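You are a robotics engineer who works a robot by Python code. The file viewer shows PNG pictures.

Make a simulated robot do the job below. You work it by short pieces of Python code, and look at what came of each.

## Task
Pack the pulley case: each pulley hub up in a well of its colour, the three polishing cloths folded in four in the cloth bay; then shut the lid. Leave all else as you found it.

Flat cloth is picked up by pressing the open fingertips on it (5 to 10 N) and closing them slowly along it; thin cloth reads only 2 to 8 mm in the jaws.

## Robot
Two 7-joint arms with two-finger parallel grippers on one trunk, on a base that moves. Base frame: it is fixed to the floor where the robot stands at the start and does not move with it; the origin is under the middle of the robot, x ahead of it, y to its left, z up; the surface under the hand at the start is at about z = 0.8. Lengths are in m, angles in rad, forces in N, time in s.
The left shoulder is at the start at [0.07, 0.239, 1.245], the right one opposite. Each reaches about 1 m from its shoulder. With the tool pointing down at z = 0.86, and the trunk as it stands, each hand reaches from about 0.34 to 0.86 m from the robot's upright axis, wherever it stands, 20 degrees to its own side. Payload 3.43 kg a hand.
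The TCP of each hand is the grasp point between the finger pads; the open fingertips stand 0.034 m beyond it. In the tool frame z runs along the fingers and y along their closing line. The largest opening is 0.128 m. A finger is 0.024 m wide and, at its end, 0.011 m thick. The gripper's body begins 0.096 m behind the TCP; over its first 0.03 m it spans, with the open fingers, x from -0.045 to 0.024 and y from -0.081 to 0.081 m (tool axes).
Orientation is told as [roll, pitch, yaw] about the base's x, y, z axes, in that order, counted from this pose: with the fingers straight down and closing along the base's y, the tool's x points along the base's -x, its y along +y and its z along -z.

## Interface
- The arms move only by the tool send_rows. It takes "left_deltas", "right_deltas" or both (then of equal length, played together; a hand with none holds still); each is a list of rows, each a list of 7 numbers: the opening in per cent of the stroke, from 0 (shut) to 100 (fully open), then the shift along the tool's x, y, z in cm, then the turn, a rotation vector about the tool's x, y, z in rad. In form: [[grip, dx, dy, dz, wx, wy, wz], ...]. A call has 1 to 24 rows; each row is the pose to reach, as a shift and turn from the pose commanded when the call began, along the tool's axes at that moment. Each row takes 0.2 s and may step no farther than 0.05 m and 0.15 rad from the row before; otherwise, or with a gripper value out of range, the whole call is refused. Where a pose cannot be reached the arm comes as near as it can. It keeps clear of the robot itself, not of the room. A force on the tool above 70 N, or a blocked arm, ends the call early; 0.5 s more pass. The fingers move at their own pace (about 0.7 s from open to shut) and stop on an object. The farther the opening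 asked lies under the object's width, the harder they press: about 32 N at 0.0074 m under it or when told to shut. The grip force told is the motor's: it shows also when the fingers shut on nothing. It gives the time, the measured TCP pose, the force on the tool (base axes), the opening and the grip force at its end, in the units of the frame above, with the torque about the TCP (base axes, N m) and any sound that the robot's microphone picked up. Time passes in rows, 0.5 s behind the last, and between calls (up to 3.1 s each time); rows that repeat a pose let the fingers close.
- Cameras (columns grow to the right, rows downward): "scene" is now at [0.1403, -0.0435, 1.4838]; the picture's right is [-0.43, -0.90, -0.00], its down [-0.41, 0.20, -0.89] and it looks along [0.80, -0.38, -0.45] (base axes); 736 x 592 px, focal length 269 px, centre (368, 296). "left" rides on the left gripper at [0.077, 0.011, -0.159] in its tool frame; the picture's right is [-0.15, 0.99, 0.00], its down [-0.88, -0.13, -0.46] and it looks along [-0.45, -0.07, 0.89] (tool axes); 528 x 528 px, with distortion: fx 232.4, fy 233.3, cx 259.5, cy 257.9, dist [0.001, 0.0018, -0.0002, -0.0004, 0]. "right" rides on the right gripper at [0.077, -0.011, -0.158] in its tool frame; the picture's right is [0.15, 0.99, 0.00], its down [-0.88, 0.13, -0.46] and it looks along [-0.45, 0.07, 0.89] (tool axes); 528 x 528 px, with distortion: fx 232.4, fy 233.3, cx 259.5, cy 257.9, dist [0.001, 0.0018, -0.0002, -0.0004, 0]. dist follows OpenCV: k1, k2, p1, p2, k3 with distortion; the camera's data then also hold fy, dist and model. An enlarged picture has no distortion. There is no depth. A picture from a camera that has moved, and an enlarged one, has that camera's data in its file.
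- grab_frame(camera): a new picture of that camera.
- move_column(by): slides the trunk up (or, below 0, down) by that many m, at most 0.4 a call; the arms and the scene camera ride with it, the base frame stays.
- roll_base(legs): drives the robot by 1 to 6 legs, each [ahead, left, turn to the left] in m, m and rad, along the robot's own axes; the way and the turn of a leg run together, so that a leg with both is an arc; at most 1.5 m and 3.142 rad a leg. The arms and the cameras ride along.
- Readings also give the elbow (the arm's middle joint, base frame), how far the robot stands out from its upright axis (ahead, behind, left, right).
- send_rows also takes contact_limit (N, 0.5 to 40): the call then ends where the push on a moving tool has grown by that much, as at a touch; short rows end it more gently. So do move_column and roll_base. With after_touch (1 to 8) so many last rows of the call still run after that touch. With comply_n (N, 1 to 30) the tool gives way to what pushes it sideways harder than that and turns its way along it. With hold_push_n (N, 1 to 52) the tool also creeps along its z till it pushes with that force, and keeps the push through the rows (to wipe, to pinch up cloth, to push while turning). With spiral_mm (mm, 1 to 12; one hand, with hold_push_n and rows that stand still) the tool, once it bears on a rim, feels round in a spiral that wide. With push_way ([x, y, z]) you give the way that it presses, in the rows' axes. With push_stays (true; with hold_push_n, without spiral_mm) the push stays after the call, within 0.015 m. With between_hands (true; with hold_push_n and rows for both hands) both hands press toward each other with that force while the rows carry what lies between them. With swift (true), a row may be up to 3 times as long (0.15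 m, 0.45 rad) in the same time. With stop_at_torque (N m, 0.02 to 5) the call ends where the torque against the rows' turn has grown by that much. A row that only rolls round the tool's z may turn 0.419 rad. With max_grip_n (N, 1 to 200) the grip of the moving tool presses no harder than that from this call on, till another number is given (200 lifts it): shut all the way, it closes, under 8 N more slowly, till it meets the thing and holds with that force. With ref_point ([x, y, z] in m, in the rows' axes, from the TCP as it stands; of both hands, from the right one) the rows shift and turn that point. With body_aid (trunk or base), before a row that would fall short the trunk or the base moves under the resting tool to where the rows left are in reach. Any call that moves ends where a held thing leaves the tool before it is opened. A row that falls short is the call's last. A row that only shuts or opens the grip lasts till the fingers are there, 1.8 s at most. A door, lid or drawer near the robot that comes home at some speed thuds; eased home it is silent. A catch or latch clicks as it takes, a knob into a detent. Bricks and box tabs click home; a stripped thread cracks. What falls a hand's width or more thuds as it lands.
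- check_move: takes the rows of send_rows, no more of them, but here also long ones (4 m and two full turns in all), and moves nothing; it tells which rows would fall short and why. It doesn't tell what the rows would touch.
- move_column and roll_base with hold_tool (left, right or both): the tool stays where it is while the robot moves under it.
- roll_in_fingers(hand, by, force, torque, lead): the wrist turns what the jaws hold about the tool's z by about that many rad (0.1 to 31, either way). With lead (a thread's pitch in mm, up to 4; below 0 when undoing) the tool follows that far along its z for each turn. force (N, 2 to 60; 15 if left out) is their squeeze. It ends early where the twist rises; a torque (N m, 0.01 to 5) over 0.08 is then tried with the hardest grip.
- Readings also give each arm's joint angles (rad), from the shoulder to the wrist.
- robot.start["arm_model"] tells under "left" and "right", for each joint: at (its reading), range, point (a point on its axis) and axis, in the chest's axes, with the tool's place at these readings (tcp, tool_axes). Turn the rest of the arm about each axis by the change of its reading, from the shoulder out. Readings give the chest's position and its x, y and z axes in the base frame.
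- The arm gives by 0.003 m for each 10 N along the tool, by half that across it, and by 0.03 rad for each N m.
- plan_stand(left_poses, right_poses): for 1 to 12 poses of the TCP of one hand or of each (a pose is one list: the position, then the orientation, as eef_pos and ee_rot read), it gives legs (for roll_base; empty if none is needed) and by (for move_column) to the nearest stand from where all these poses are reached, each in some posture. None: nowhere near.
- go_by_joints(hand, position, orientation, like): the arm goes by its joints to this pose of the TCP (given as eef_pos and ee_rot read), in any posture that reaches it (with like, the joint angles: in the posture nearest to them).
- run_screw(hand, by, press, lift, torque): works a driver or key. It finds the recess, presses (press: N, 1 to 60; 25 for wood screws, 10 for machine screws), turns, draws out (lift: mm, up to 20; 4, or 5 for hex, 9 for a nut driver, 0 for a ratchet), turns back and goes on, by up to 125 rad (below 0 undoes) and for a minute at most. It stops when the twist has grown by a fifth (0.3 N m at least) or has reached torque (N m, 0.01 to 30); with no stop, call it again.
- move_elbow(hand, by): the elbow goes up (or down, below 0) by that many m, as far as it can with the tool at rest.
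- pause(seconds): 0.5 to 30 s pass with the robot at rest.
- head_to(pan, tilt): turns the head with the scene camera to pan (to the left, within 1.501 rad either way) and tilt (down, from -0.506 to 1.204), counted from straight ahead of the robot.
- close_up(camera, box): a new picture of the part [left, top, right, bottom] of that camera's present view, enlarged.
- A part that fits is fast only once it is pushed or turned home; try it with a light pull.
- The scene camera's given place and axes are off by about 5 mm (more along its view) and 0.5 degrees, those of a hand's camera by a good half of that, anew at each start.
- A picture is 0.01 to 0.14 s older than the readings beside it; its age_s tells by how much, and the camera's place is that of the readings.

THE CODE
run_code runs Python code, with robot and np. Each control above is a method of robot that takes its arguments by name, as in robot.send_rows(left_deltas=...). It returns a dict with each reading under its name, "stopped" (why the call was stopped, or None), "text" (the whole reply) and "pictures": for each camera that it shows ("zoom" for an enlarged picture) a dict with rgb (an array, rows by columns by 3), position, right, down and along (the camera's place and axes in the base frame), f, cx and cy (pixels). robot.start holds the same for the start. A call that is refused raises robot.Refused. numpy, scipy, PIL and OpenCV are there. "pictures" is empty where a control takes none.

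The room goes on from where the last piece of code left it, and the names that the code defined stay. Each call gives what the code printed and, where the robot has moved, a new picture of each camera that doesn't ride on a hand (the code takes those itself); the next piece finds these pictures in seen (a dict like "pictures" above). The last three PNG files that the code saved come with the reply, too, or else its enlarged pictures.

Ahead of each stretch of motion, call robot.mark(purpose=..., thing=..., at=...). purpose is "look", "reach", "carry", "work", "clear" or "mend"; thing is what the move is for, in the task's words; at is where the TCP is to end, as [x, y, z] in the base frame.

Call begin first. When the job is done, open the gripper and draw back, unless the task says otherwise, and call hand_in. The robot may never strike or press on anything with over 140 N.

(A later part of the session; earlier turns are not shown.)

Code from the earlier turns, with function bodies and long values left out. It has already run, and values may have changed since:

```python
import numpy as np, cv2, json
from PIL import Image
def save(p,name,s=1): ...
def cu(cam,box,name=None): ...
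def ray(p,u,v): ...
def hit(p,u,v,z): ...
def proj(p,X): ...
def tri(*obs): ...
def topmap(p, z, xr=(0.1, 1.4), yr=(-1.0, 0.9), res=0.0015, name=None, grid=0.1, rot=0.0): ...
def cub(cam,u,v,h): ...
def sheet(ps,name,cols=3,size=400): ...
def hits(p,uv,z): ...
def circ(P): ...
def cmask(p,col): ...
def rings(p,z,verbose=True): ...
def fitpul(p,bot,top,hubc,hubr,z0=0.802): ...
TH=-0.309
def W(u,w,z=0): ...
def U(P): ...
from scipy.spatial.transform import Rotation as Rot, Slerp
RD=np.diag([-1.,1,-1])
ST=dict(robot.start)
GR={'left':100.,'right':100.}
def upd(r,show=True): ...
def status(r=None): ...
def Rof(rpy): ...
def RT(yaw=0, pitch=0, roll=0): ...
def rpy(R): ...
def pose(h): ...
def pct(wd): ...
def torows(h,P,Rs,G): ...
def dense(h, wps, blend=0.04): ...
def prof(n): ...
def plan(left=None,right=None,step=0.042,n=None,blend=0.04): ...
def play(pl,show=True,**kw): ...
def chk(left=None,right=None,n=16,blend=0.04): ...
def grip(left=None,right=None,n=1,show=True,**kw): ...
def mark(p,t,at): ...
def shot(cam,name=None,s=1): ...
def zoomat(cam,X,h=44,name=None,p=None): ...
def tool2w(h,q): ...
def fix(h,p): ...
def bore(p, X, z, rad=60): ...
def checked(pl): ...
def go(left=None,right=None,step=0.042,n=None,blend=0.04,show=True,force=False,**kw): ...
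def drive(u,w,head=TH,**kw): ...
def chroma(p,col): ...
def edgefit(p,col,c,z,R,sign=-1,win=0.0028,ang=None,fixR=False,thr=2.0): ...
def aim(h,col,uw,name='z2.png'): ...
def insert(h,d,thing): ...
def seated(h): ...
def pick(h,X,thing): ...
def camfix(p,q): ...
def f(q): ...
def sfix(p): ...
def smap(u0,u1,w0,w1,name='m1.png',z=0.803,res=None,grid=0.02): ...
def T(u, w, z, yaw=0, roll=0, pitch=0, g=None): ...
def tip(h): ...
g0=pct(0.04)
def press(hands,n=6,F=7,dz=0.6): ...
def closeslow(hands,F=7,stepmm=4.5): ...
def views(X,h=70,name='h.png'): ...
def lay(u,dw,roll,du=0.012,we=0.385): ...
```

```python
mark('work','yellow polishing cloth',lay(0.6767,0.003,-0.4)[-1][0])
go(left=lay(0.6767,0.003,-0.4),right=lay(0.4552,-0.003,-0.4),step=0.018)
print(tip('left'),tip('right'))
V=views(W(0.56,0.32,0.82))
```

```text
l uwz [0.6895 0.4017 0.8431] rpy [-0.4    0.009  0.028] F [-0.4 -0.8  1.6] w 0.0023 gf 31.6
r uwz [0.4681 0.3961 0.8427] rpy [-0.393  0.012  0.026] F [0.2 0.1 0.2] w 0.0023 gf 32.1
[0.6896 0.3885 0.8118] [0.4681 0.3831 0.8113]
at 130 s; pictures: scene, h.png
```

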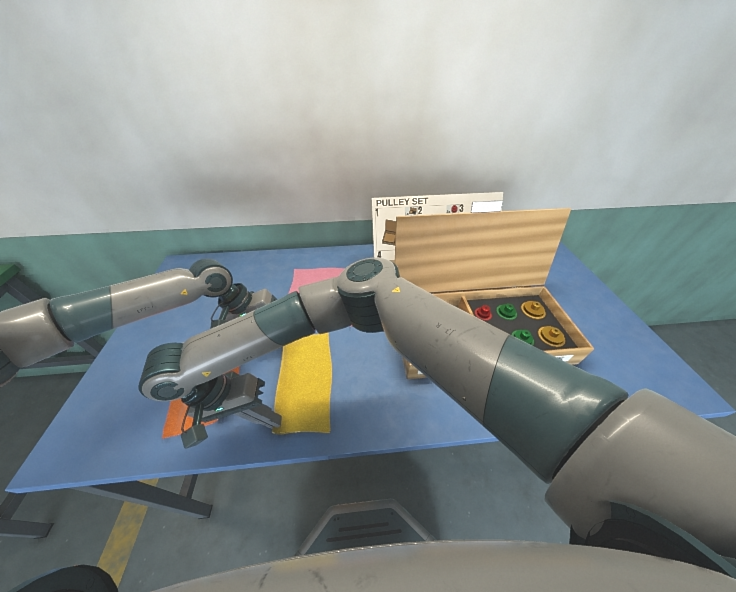

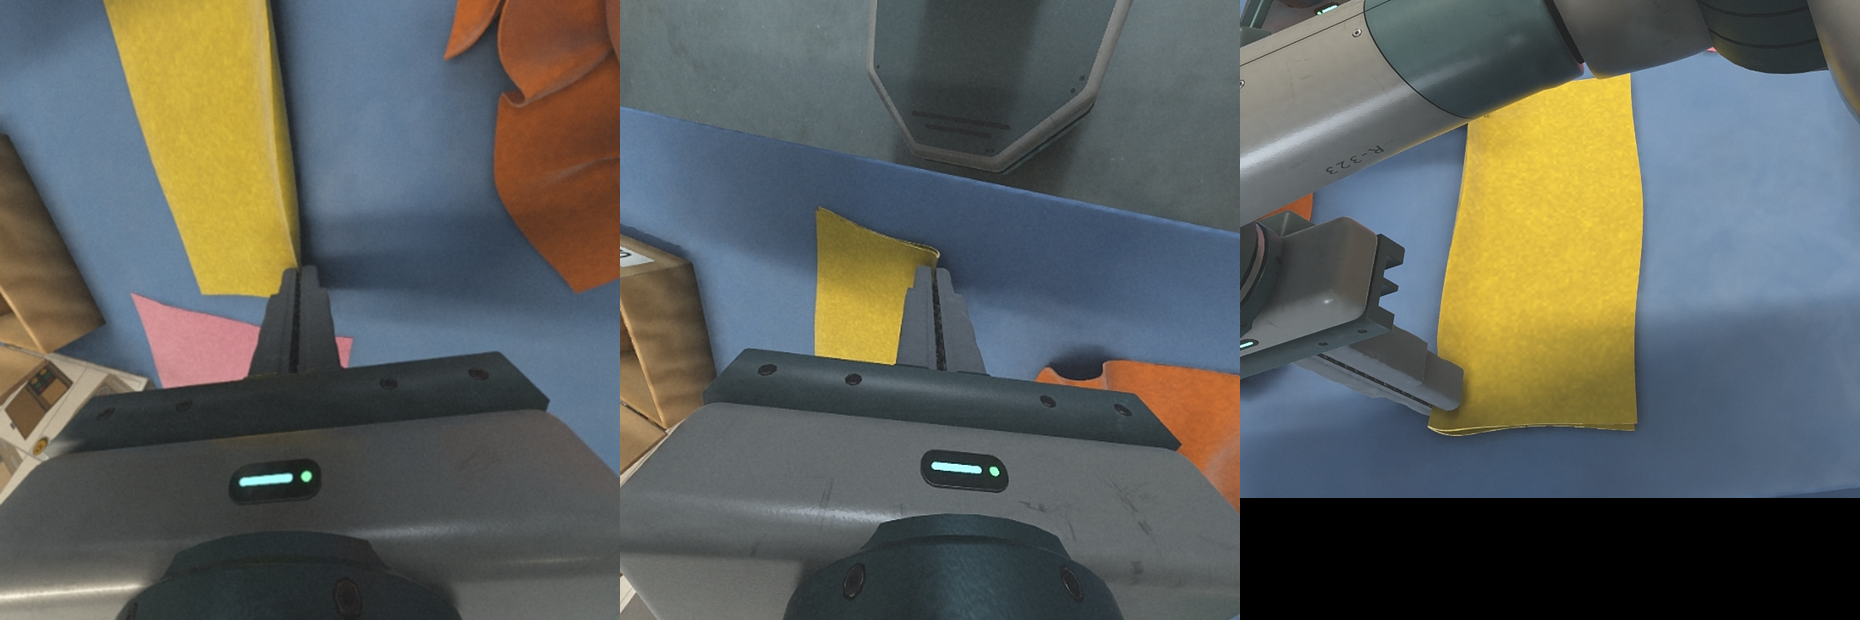

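```python
wl=[T(0.6896,0.395,0.822,0.03,roll=-0.4,g=22),T(0.6896,0.42,0.87,0.1,roll=-0.4,g=25)]
wr=[T(0.4681,0.39,0.822,0.03,roll=-0.39,g=22),T(0.4681,0.405,0.87,0.0,roll=-0.25,g=25)]
mark('clear','yellow polishing cloth',wl[-1][0])
grip(left=10,right=10,show=False)
go(left=wl,right=wr,step=0.015,show=False)
mark('reach','yellow polishing cloth',W(0.578,0.39,0.835))
go(left=[T(0.66,0.46,0.92,0.6,roll=-0.38,g=g0),T(0.58,0.44,0.90,np.pi/2,roll=-0.38,g=g0)],right=[T(0.49,0.28,0.93,-0.5,roll=0.1,g=g0),T(0.58,0.22,0.90,-np.pi/2,roll=0.38,g=g0)])
print(ST['left_joint angles'],ST['right_joint angles'])
ZY1=smap(0.40,0.76,0.16,0.52)
V=views(W(0.56,0.32,0.82))
```

```text
l uwz [0.5807 0.4517 0.9326] rpy [0.007 0.377 1.578] F [0.4 0.1 1.7] w 0.0384 gf 0.1
r uwz [0.5799 0.2065 0.932 ] rpy [-0.002  0.379 -1.574] F [-0.4 -0.9  0.3] w 0.0403 gf 0.0
[1.333, 1.107, -1.527, 2.152, -1.552, 1.166, -0.565] [1.203, 0.504, -1.372, 2.105, -1.836, 1.363, -0.021]
at 137 s; pictures: scene, m1.png, h.png
```

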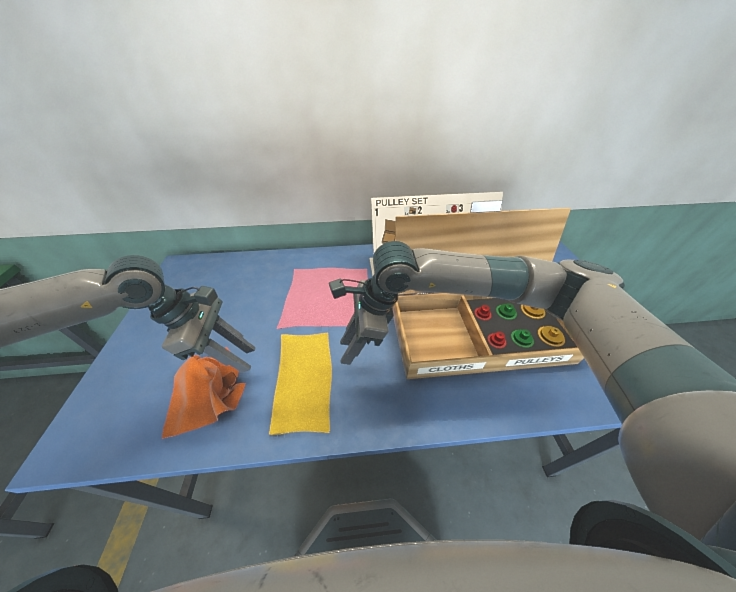

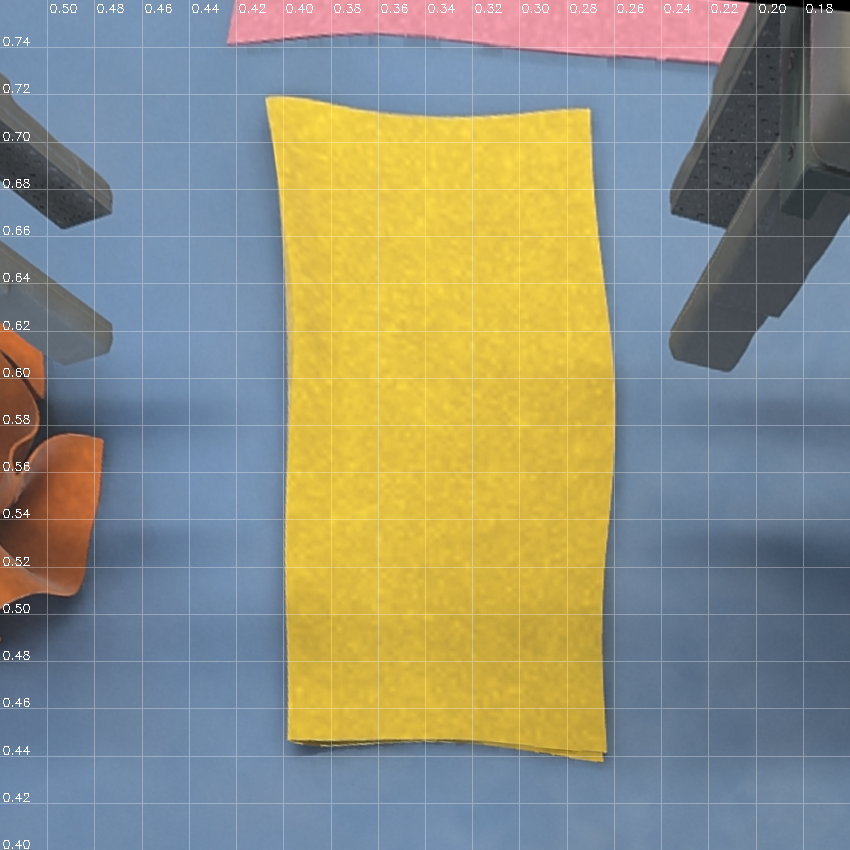

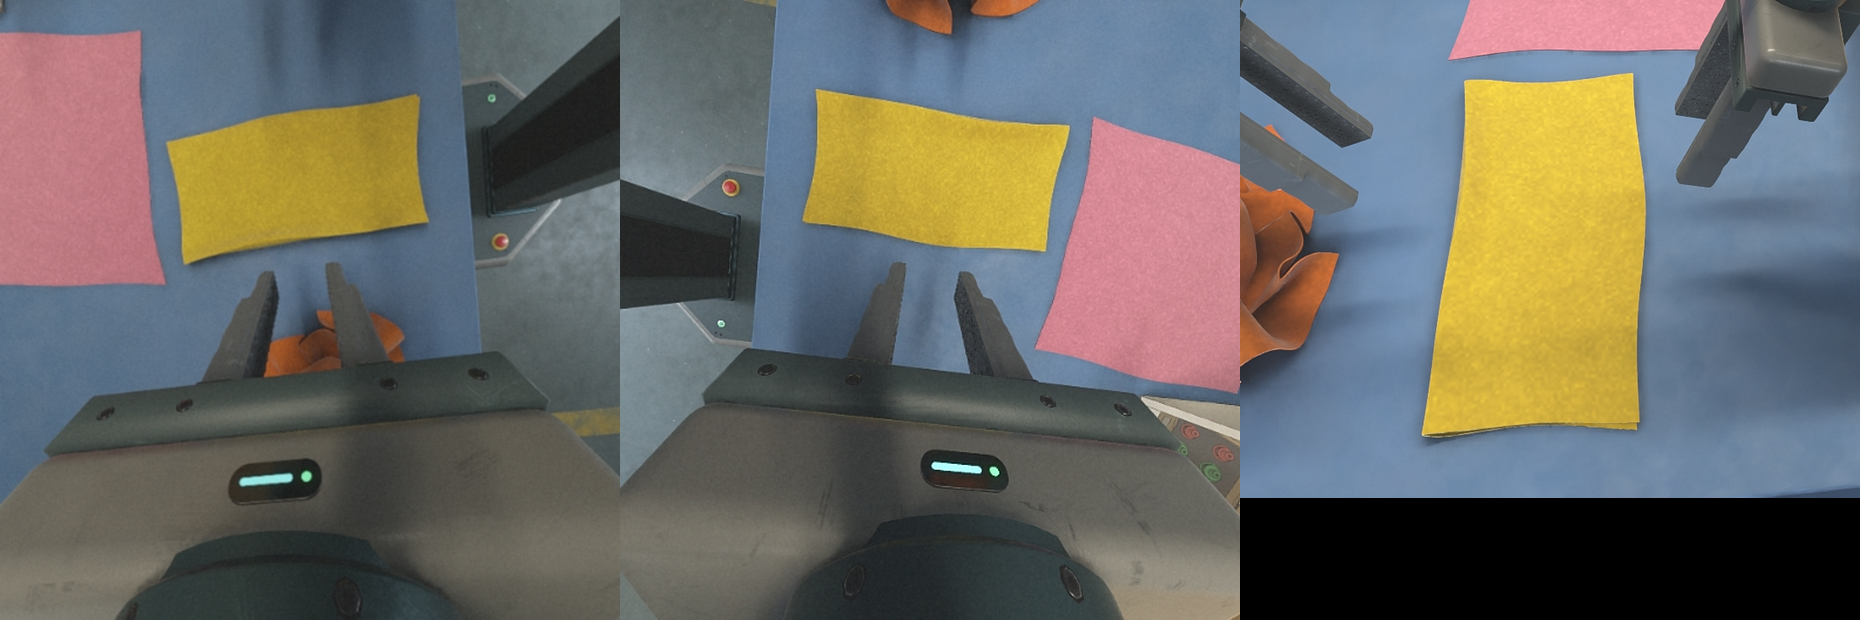

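```python
def pair(u,w,z,sp=0.09,t=0.38,pitch=0,g=None,yaw=0):
    # two hands side by side, cameras inward, leaning outward; whole pair turned by yaw
    out=[]
    for s in(1,-1):
        R=Rot.from_euler('z',TH+yaw).as_matrix()@Rot.from_euler('xy',[-s*t,pitch]).as_matrix()@Rot.from_euler('z',s*np.pi/2).as_matrix()@RD
        X=W(u-s*sp/2*np.sin(yaw),w+s*sp/2*np.cos(yaw),z)
        out.append((X-0.034*R[:,2],R,g))
    return out
def pw(lst): return dict(left=[p[0] for p in lst],right=[p[1] for p in lst])
for t in(0.28,0.32,0.36,0.40,0.44):
    print(t,checked(plan(**pw([pair(0.577,0.329,0.85,t=t,g=g0),pair(0.577,0.329,0.807,t=t,g=g0)])))[:130])
for t in(0.36,0.40):
    print(t,checked(plan(**pw([pair(0.577,0.329,0.85,t=t,g=g0),pair(0.577,0.329,1.0,t=t,g=g0),pair(0.74,-0.038,1.0,t=t,pitch=-0.25),pair(0.74,-0.038,0.93,t=t,pitch=-0.25),pair(0.61,-0.038,0.825,t=t,pitch=-0.2)]),n=24))[:330])
```

```text
0.28 every row is in reach
0.32 every row is in reach
0.36 every row is in reach
0.4 every row is in reach
0.44 every row is in reach
0.36 every row is in reach
0.4 every row is in reach
at 137 s; pictures: scene
```

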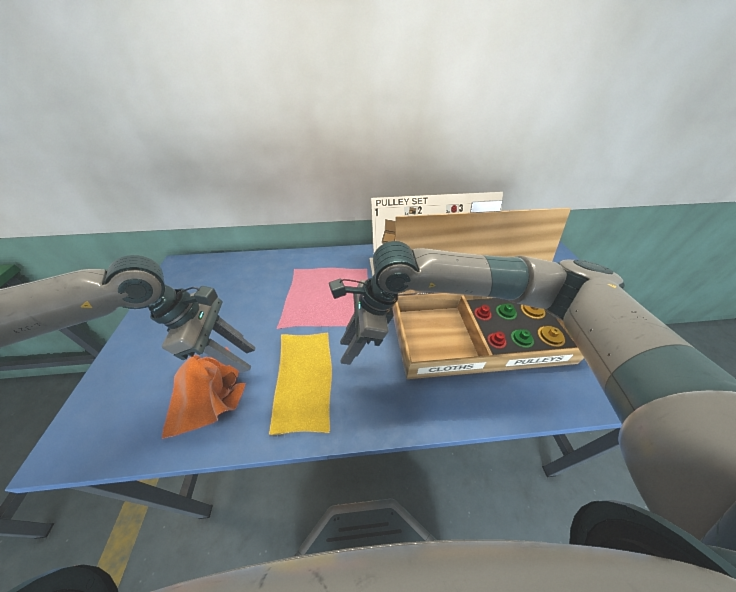

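```python
Z=sfix(zoomat('scene',tool2w('right',[0.05,-0.011,-0.15]),45))
im=Z['rgb'].copy()
for x in np.arange(0,0.131,0.01):
    pts=proj(Z,tool2w('right',[[x,-0.011,-0.22],[x,-0.011,-0.12]]));cv2.polylines(im,[np.int32(pts)],False,(255,0,0) if abs(x-0.1)<1e-6 else(255,255,0),1)
for z in np.arange(-0.22,-0.119,0.02):
    pts=proj(Z,tool2w('right',[[0,-0.011,z],[0.13,-0.011,z]]));cv2.polylines(im,[np.int32(pts)],False,(255,0,0) if abs(z+0.16)<1e-6 else(255,255,0),1)
Image.fromarray(im).save('z1.png')
```

```text
at 137 s; pictures: z1.png
```

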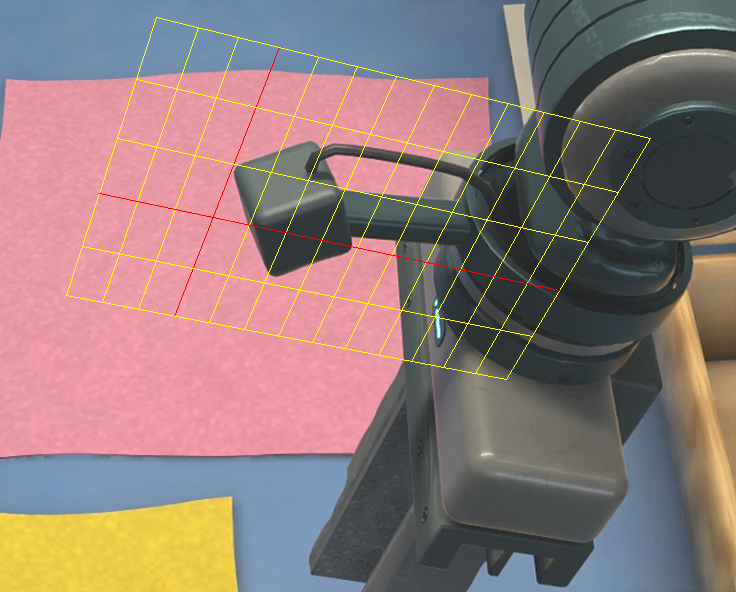

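```python
TL=0.31;g1=pct(0.045)
def press(hands,n=6,F=7,dz=0.6):
    way=pose(hands[0])[1].T@np.array([0,0,-1.])
    a={h+'_deltas':[[GR[h]]+list(pose(h)[1].T@np.array([0,0,-1.])*dz*min(1,(i+1)/2))+[0,0,0] for i in range(n)] for h in hands}
    r=upd(robot.send_rows(**a,hold_push_n=F,push_way=[float(x) for x in way]));print([tip(h) for h in hands]);return r
def closeslow(hands,F=7,stepmm=4.5):
    a={};way=pose(hands[0])[1].T@np.array([0,0,-1.])
    n=min(21,int(np.ceil(max(GR[h] for h in hands)*1.28/stepmm)))
    for h in hands:
        a[h+'_deltas']=[[GR[h]*max(0,1-(i+1)/n),0,0,0,0,0,0] for i in range(n+1)];GR[h]=0
    r=upd(robot.send_rows(**a,hold_push_n=F,max_grip_n=200,push_way=[float(x) for x in way]));print([tip(h) for h in hands]);return r
mark('reach','yellow polishing cloth',pair(0.577,0.329,0.807,t=TL)[0][0])
go(**pw([pair(0.577,0.329,0.86,t=TL,g=g1),pair(0.577,0.329,0.817,t=TL,g=g1)]),step=0.025,blend=0.025)
mark('work','yellow polishing cloth',pair(0.577,0.329,0.807,t=TL)[0][0])
r=press(['left','right'],F=8)
if all(4<ST[h+'_ft_force'][2]<13 for h in('left','right')):
    r=closeslow(['left','right'],F=8)
V=views(W(0.56,0.32,0.82),50)
```

```text
l uwz [0.5762 0.3846 0.8494] rpy [-0.004  0.311  1.573] F [ 0.  -0.2  1.5] w 0.0441 gf 0.1
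r uwz [0.5766 0.2742 0.8496] rpy [-0.002  0.311 -1.572] F [-0.8 -0.9  0.7] w 0.0464 gf 0.1
  > left_mean force: [0.08, -0.44, 2.37]
  > right_mean force: [-0.99, -1.0, 7.47]
l uwz [0.5763 0.3846 0.8401] rpy [-0.005  0.311  1.571] F [ 0.1 -0.6  2.8] w 0.0441 gf 0.2
r uwz [0.5771 0.2742 0.8382] rpy [-0.003  0.312 -1.569] F [-1.1 -1.2  7.2] w 0.0452 gf 0.0
[array([0.5765, 0.3742, 0.8077]), array([0.577 , 0.2846, 0.8058])]
at 141 s; pictures: scene, h.png
```

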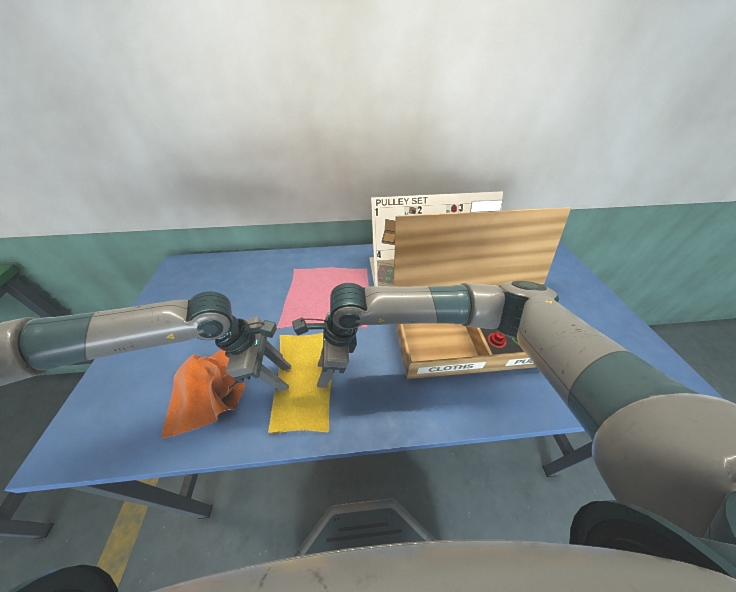

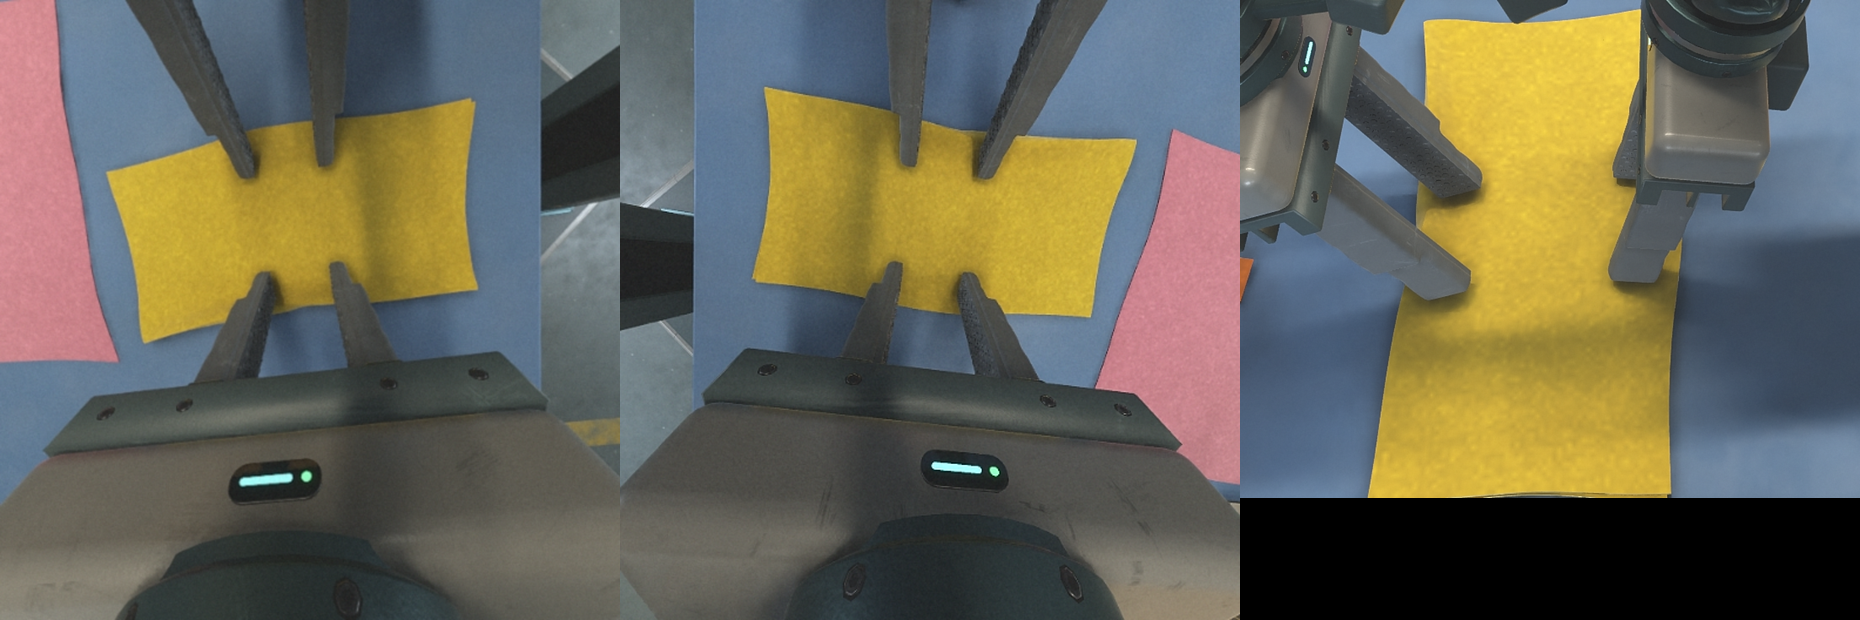

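```python
r=press(['left','right'],n=4,F=8,dz=0)
print(r['text'][:200])
if all(5<ST[h+'_ft_force'][2]<13 for h in('left','right')):
    r=closeslow(['left','right'],F=8)
    V=views(W(0.56,0.32,0.82),50)
```

```text
> left_mean force: [0.16, -0.35, 4.47]
  > right_mean force: [-0.96, -1.16, 7.56]
l uwz [0.5765 0.3844 0.8382] rpy [-0.004  0.311  1.573] F [ 0.3 -0.2  6.9] w 0.0441 gf 0.1
r uwz [0.5772 0.2741 0.8382] rpy [-0.003  0.312 -1.571] F [-0.9 -1.1  7.4] w 0.0452 gf 0.1
[array([0.5767, 0.374 , 0.8058]), array([0.5771, 0.2845, 0.8058])]
t: 141.8
left_eef_pos: [0.6661, 0.1909, 0.8382]
left_ee_rot: [-0.004, 0.311, 1.264]
left_ft_force: [0.3, -0.2, 6.9]
left_mean force: [0.16, -0.35, 4.47]
left_ft_torque: [0.13, 0.06, -0.02]
left_width:
  > left_mean force: [-0.56, -0.59, 7.91]
  > right_mean force: [-1.02, 0.18, 8.0]
l uwz [0.5764 0.384  0.838 ] rpy [-0.002  0.318  1.571] F [-0.9 -1.5  8.6] w 0.003 gf 31.8
r uwz [0.5771 0.2744 0.8382] rpy [ 0.003  0.316 -1.571] F [0.1 1.5 6.7] w 0.0023 gf 32.0
[array([0.5765, 0.3734, 0.8057]), array([0.5772, 0.285 , 0.8059])]
at 146 s; pictures: scene, h.png
```

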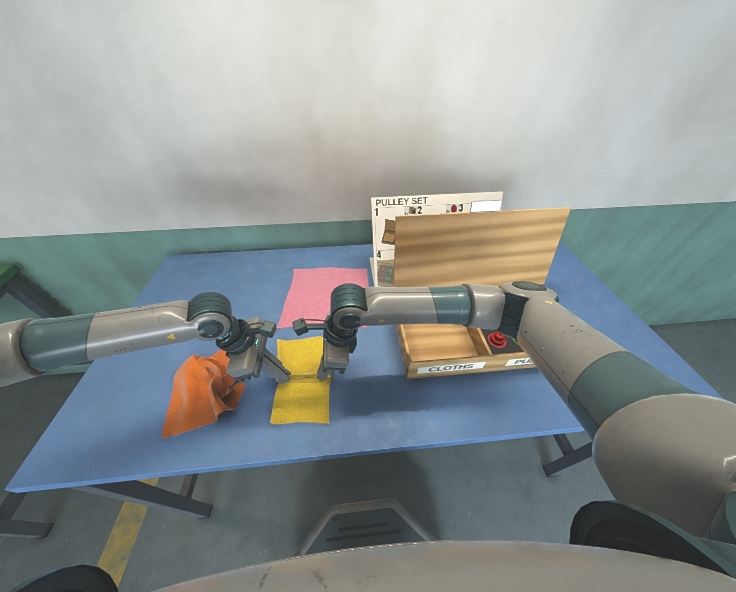

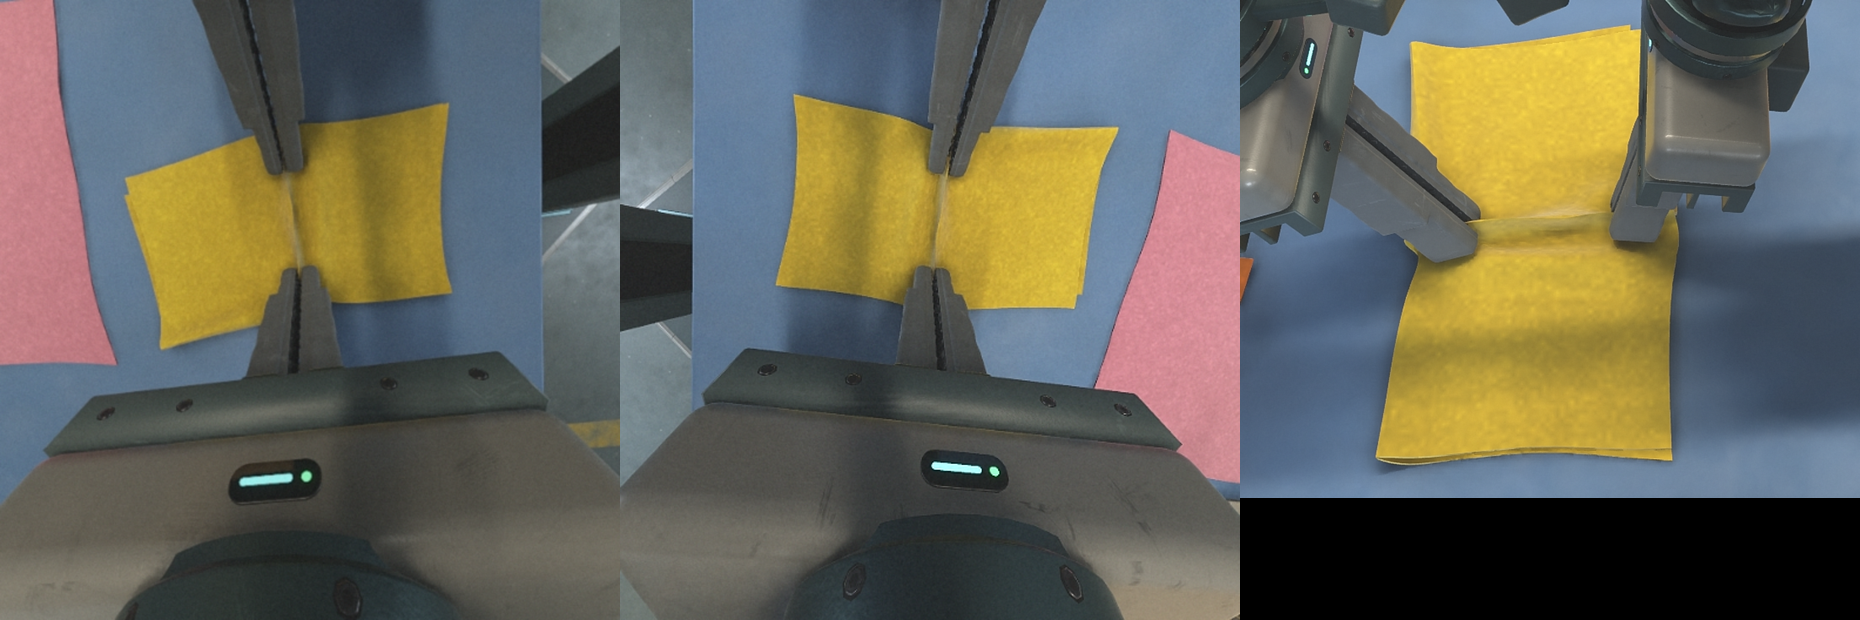

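```python
mark('carry','yellow polishing cloth',pair(0.615,-0.038,0.825,t=TL)[0][0])
go(**pw([pair(0.577,0.329,0.95,sp=0.089,t=TL+0.005,g=0)]),step=0.02)
V=views(W(0.57,0.32,0.88),50)
```

```text
l uwz [0.5771 0.3838 0.98  ] rpy [-0.002  0.311  1.571] F [ 0.  -0.1  0.9] w 0.003 gf 31.3
r uwz [0.5766 0.2749 0.979 ] rpy [ 0.     0.311 -1.571] F [-0.1 -0.3 -0.2] w 0.0023 gf 32.0
at 150 s; pictures: scene, h.png
```

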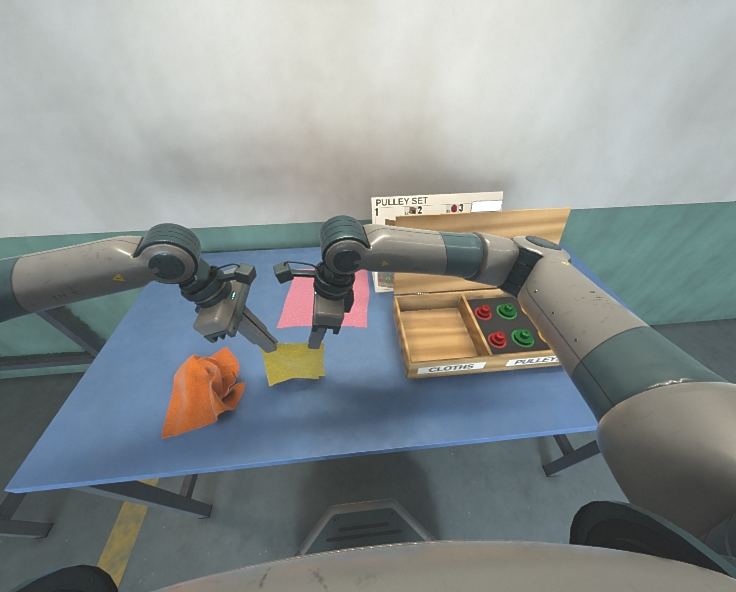

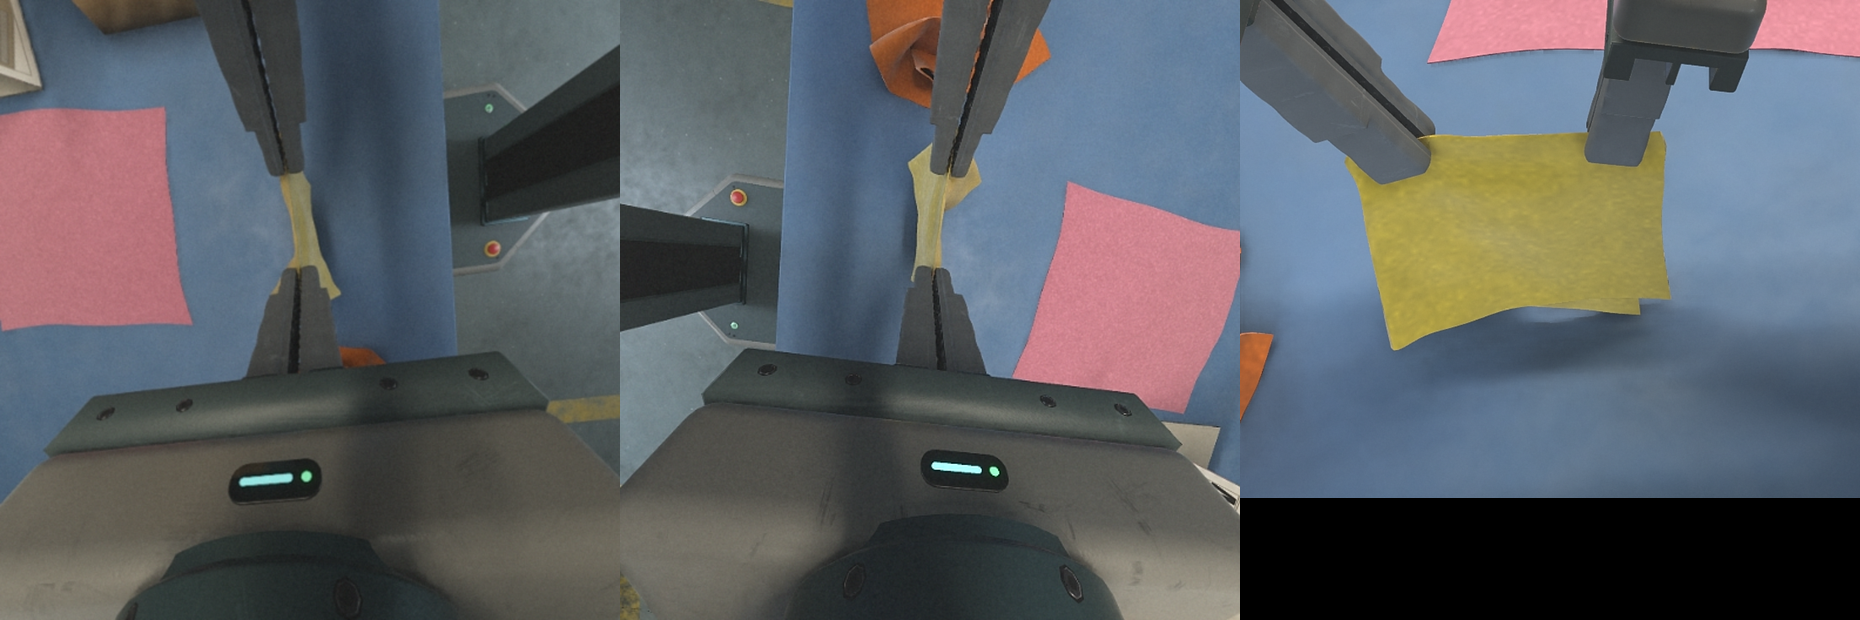

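```python
z1=zoomat('left',W(0.577,0.32,0.89),70);z2=zoomat('right',W(0.577,0.34,0.89),70);z3=zoomat('scene',W(0.577,0.33,0.88),36)
sheet([z1,z2,z3],'h.png',cols=3,size=620)
```

```text
at 150 s; pictures: h.png
```

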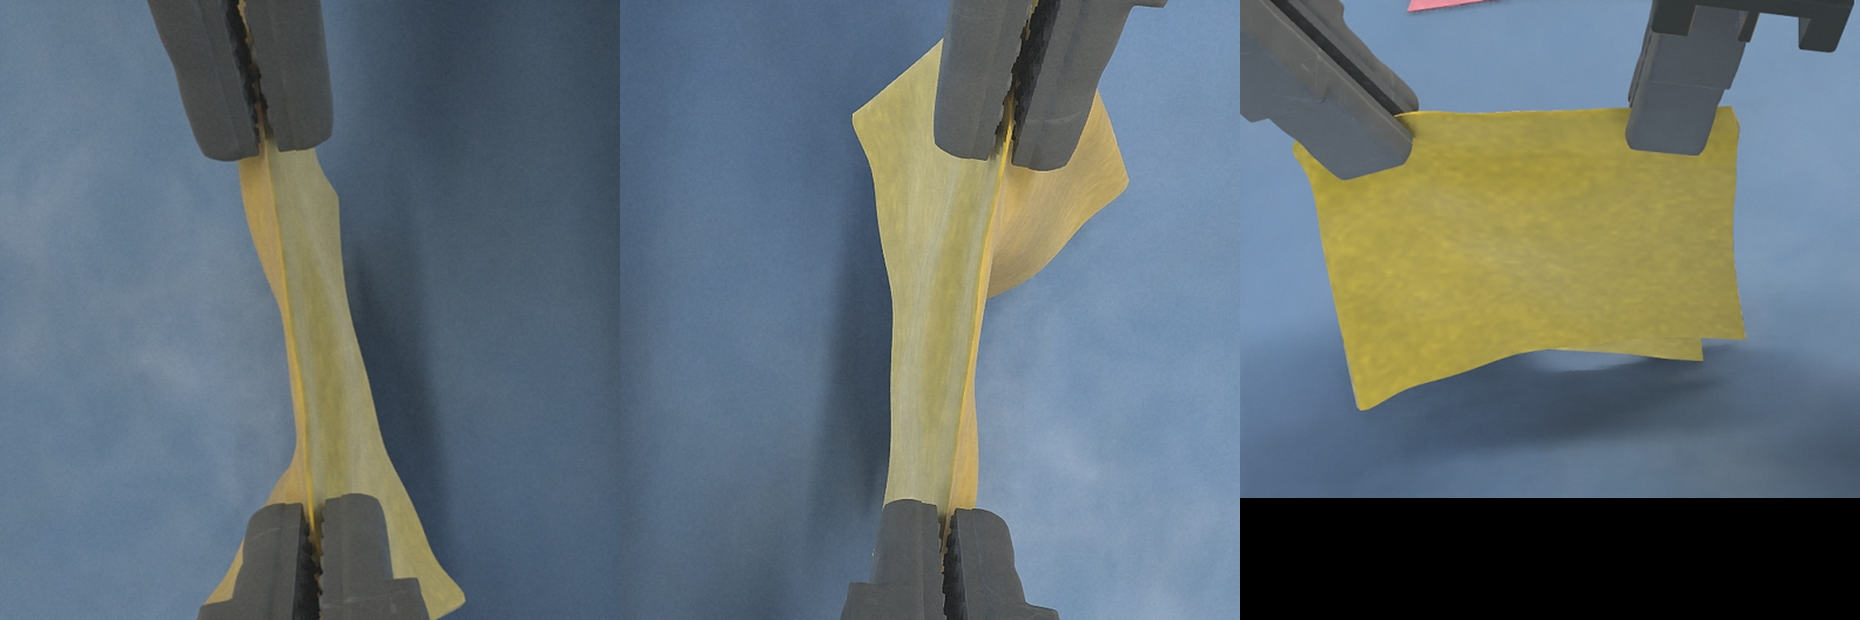

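```python
BW=-0.0385
mark('carry','yellow polishing cloth',pair(0.62,BW,0.825,t=TL,pitch=-0.25)[0][0])
go(**pw([pair(0.59,0.29,1.015,sp=0.089,t=TL,g=0),pair(0.70,BW,1.015,sp=0.089,t=TL,pitch=-0.2,g=0),pair(0.738,BW,0.98,sp=0.089,t=TL,pitch=-0.25,g=0),pair(0.738,BW,0.937,sp=0.089,t=TL,pitch=-0.25,g=0)]),step=0.03,blend=0.04)
print(tip('left'),tip('right'))
def views2(X,h=70,hs=40,name='h.png'):
    z1=zoomat('left',X,h);z2=zoomat('right',X,h);z3=zoomat('scene',X,hs)
    sheet([z1,z2,z3],name,cols=3,size=620);return fix('left',z1),fix('right',z2),sfix(z3)
V=views2(W(0.72,BW,0.86),100,45)
```

```text
l uwz [0.7289 0.0158 0.9662] rpy [-0.26   0.295  1.487] F [ 0.6 -1.2  1.4] w 0.003 gf 31.8
r uwz [ 0.731  -0.0929  0.9694] rpy [ 0.262  0.298 -1.489] F [-0.7 -0.6  0.6] w 0.0023 gf 32.3
[0.7368 0.0056 0.9348] [ 0.739  -0.0826  0.938 ]
at 155 s; pictures: scene, h.png
```

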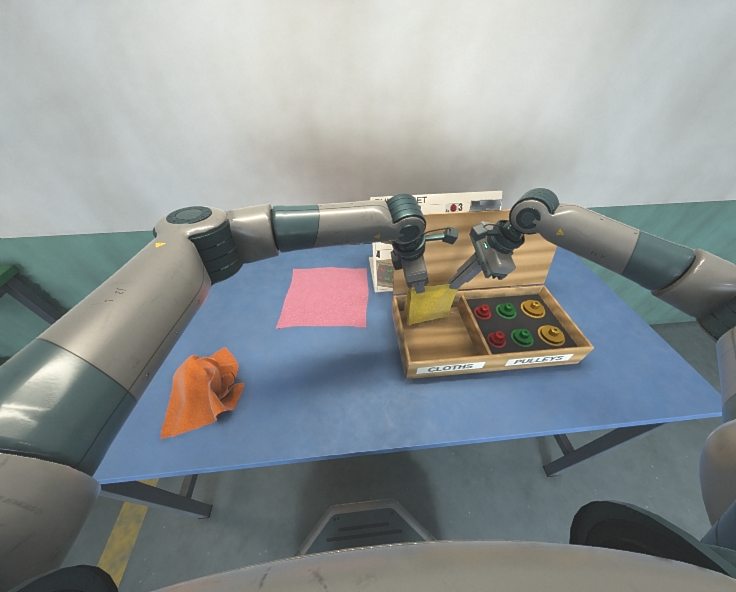

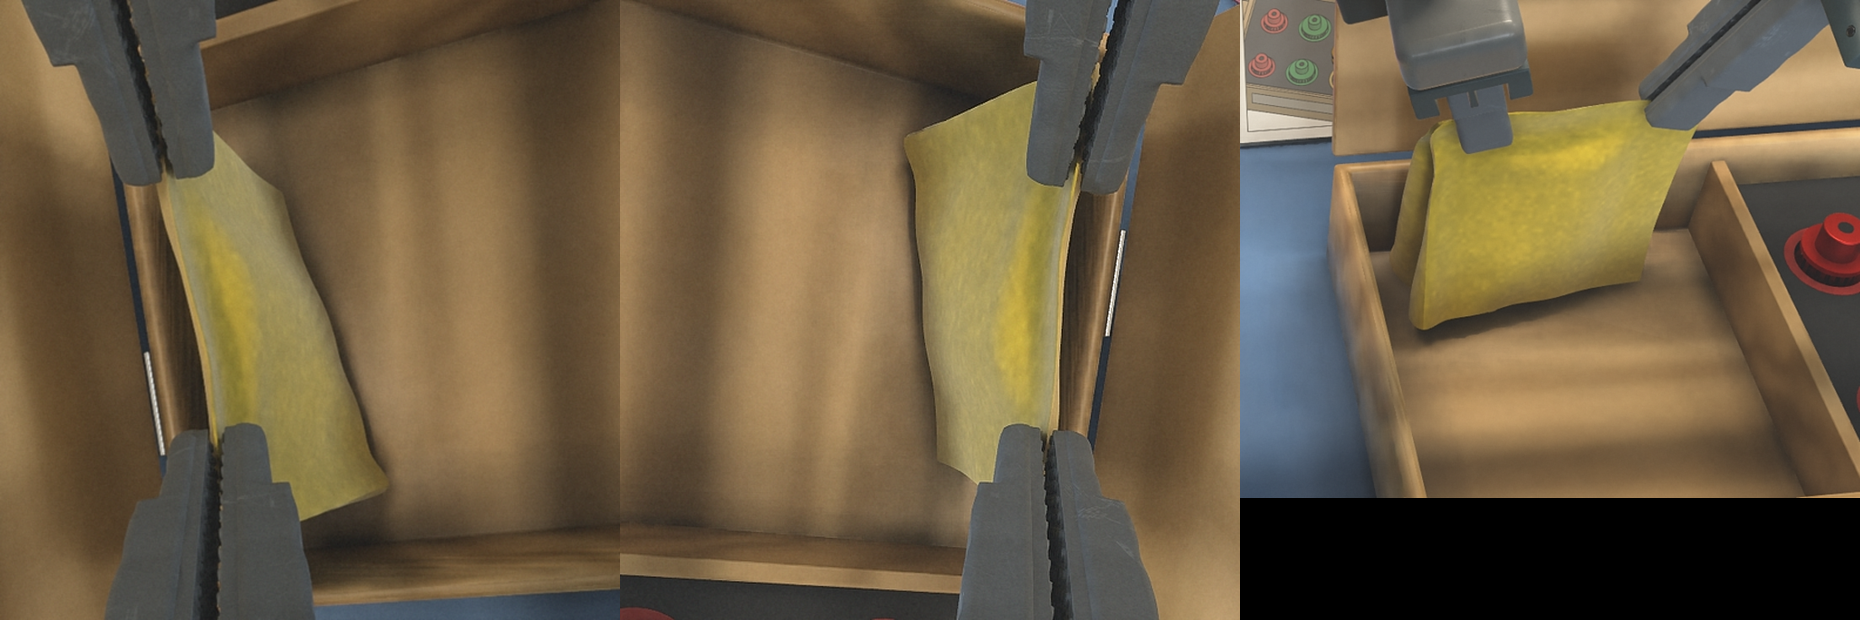

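```python
k=528/620;ks=736/620
X,e_=tri((V[0],386*k,484*k),(V[1],286*k,138*k),(V[2],183*ks,329*ks));print(U(X),e_)
X,e_=tri((V[0],281*k,190*k),(V[1],318*k,461*k),(V[2],401*ks,281*ks));print(U(X),e_)
go(**pw([pair(0.695,BW,0.915,sp=0.089,t=TL,pitch=-0.25,g=0),pair(0.645,BW,0.865,sp=0.089,t=TL,pitch=-0.25,g=0),pair(0.614,BW,0.826,sp=0.089,t=TL,pitch=-0.25,g=0)]),step=0.015,blend=0.03)
print(tip('left'),tip('right'))
V=views2(W(0.67,BW,0.82),110,45)
```

```text
[0.7018 0.0324 0.8235] [0.0005, 0.0013, 0.001]
[ 0.733  -0.0966  0.8101] [0.0005, 0.0014, 0.0009]
l uwz [0.6064 0.0158 0.858 ] rpy [-0.258  0.304  1.496] F [ 0.3 -0.8  1.4] w 0.003 gf 32.1
r uwz [ 0.6056 -0.0935  0.8581] rpy [ 0.264  0.3   -1.489] F [-0.1 -1.6  0.2] w 0.0023 gf 32.3
[0.6143 0.0053 0.8266] [ 0.6137 -0.0831  0.8267]
at 159 s; pictures: scene, h.png
```

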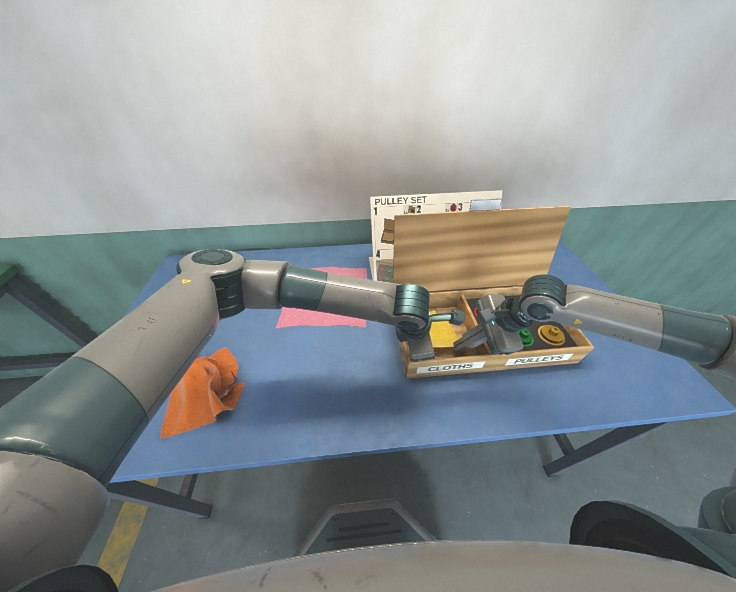

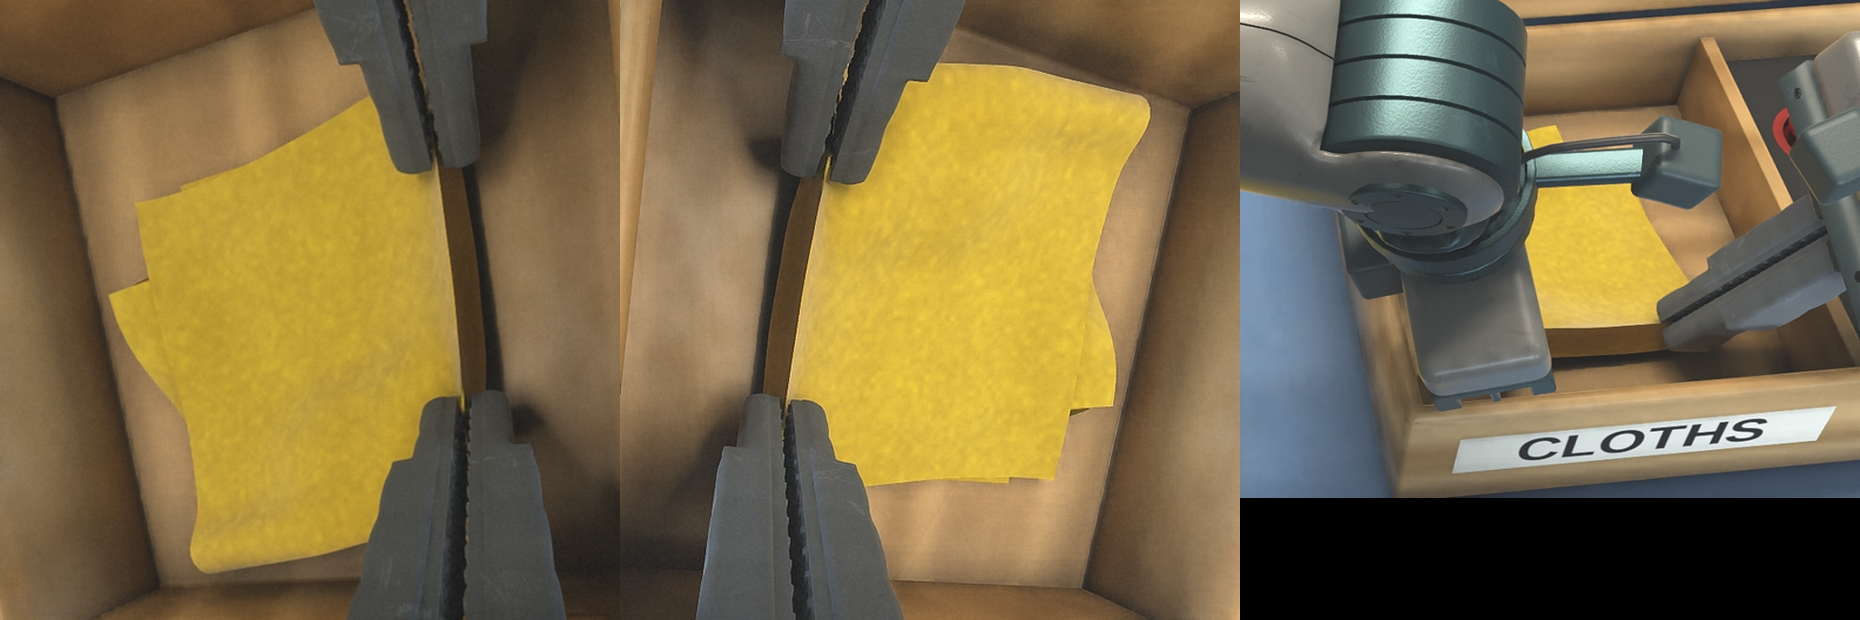

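```python
mark('clear','yellow polishing cloth',pair(0.63,BW,0.92,sp=0.11,t=TL)[0][0])
grip(left=12,right=12,show=False)
go(**pw([pair(0.611,BW,0.84,sp=0.092,t=TL,pitch=-0.22,g=20),pair(0.605,BW,0.875,sp=0.10,t=TL,pitch=-0.15,g=22),pair(0.62,BW,0.93,sp=0.15,t=TL,pitch=-0.1,g=25)]),step=0.018,blend=0.02)
V=views2(W(0.66,BW,0.82),110,45)
m=[topmap(v,0.814,xr=(0.55,0.78),yr=(-0.15,0.08),res=0.00037,rot=TH,grid=0.02) for v in V];sheet(m,'m1.png',cols=3,size=620)
```

```text
l uwz [0.6163 0.0466 0.9618] rpy [-0.108  0.302  1.541] F [-0.4 -0.3  0.6] w 0.0312 gf 0.0
r uwz [ 0.6167 -0.1241  0.9621] rpy [ 0.108  0.311 -1.538] F [-0.3 -0.8 -0.4] w 0.0312 gf 0.1
at 161 s; pictures: scene, h.png, m1.png
```

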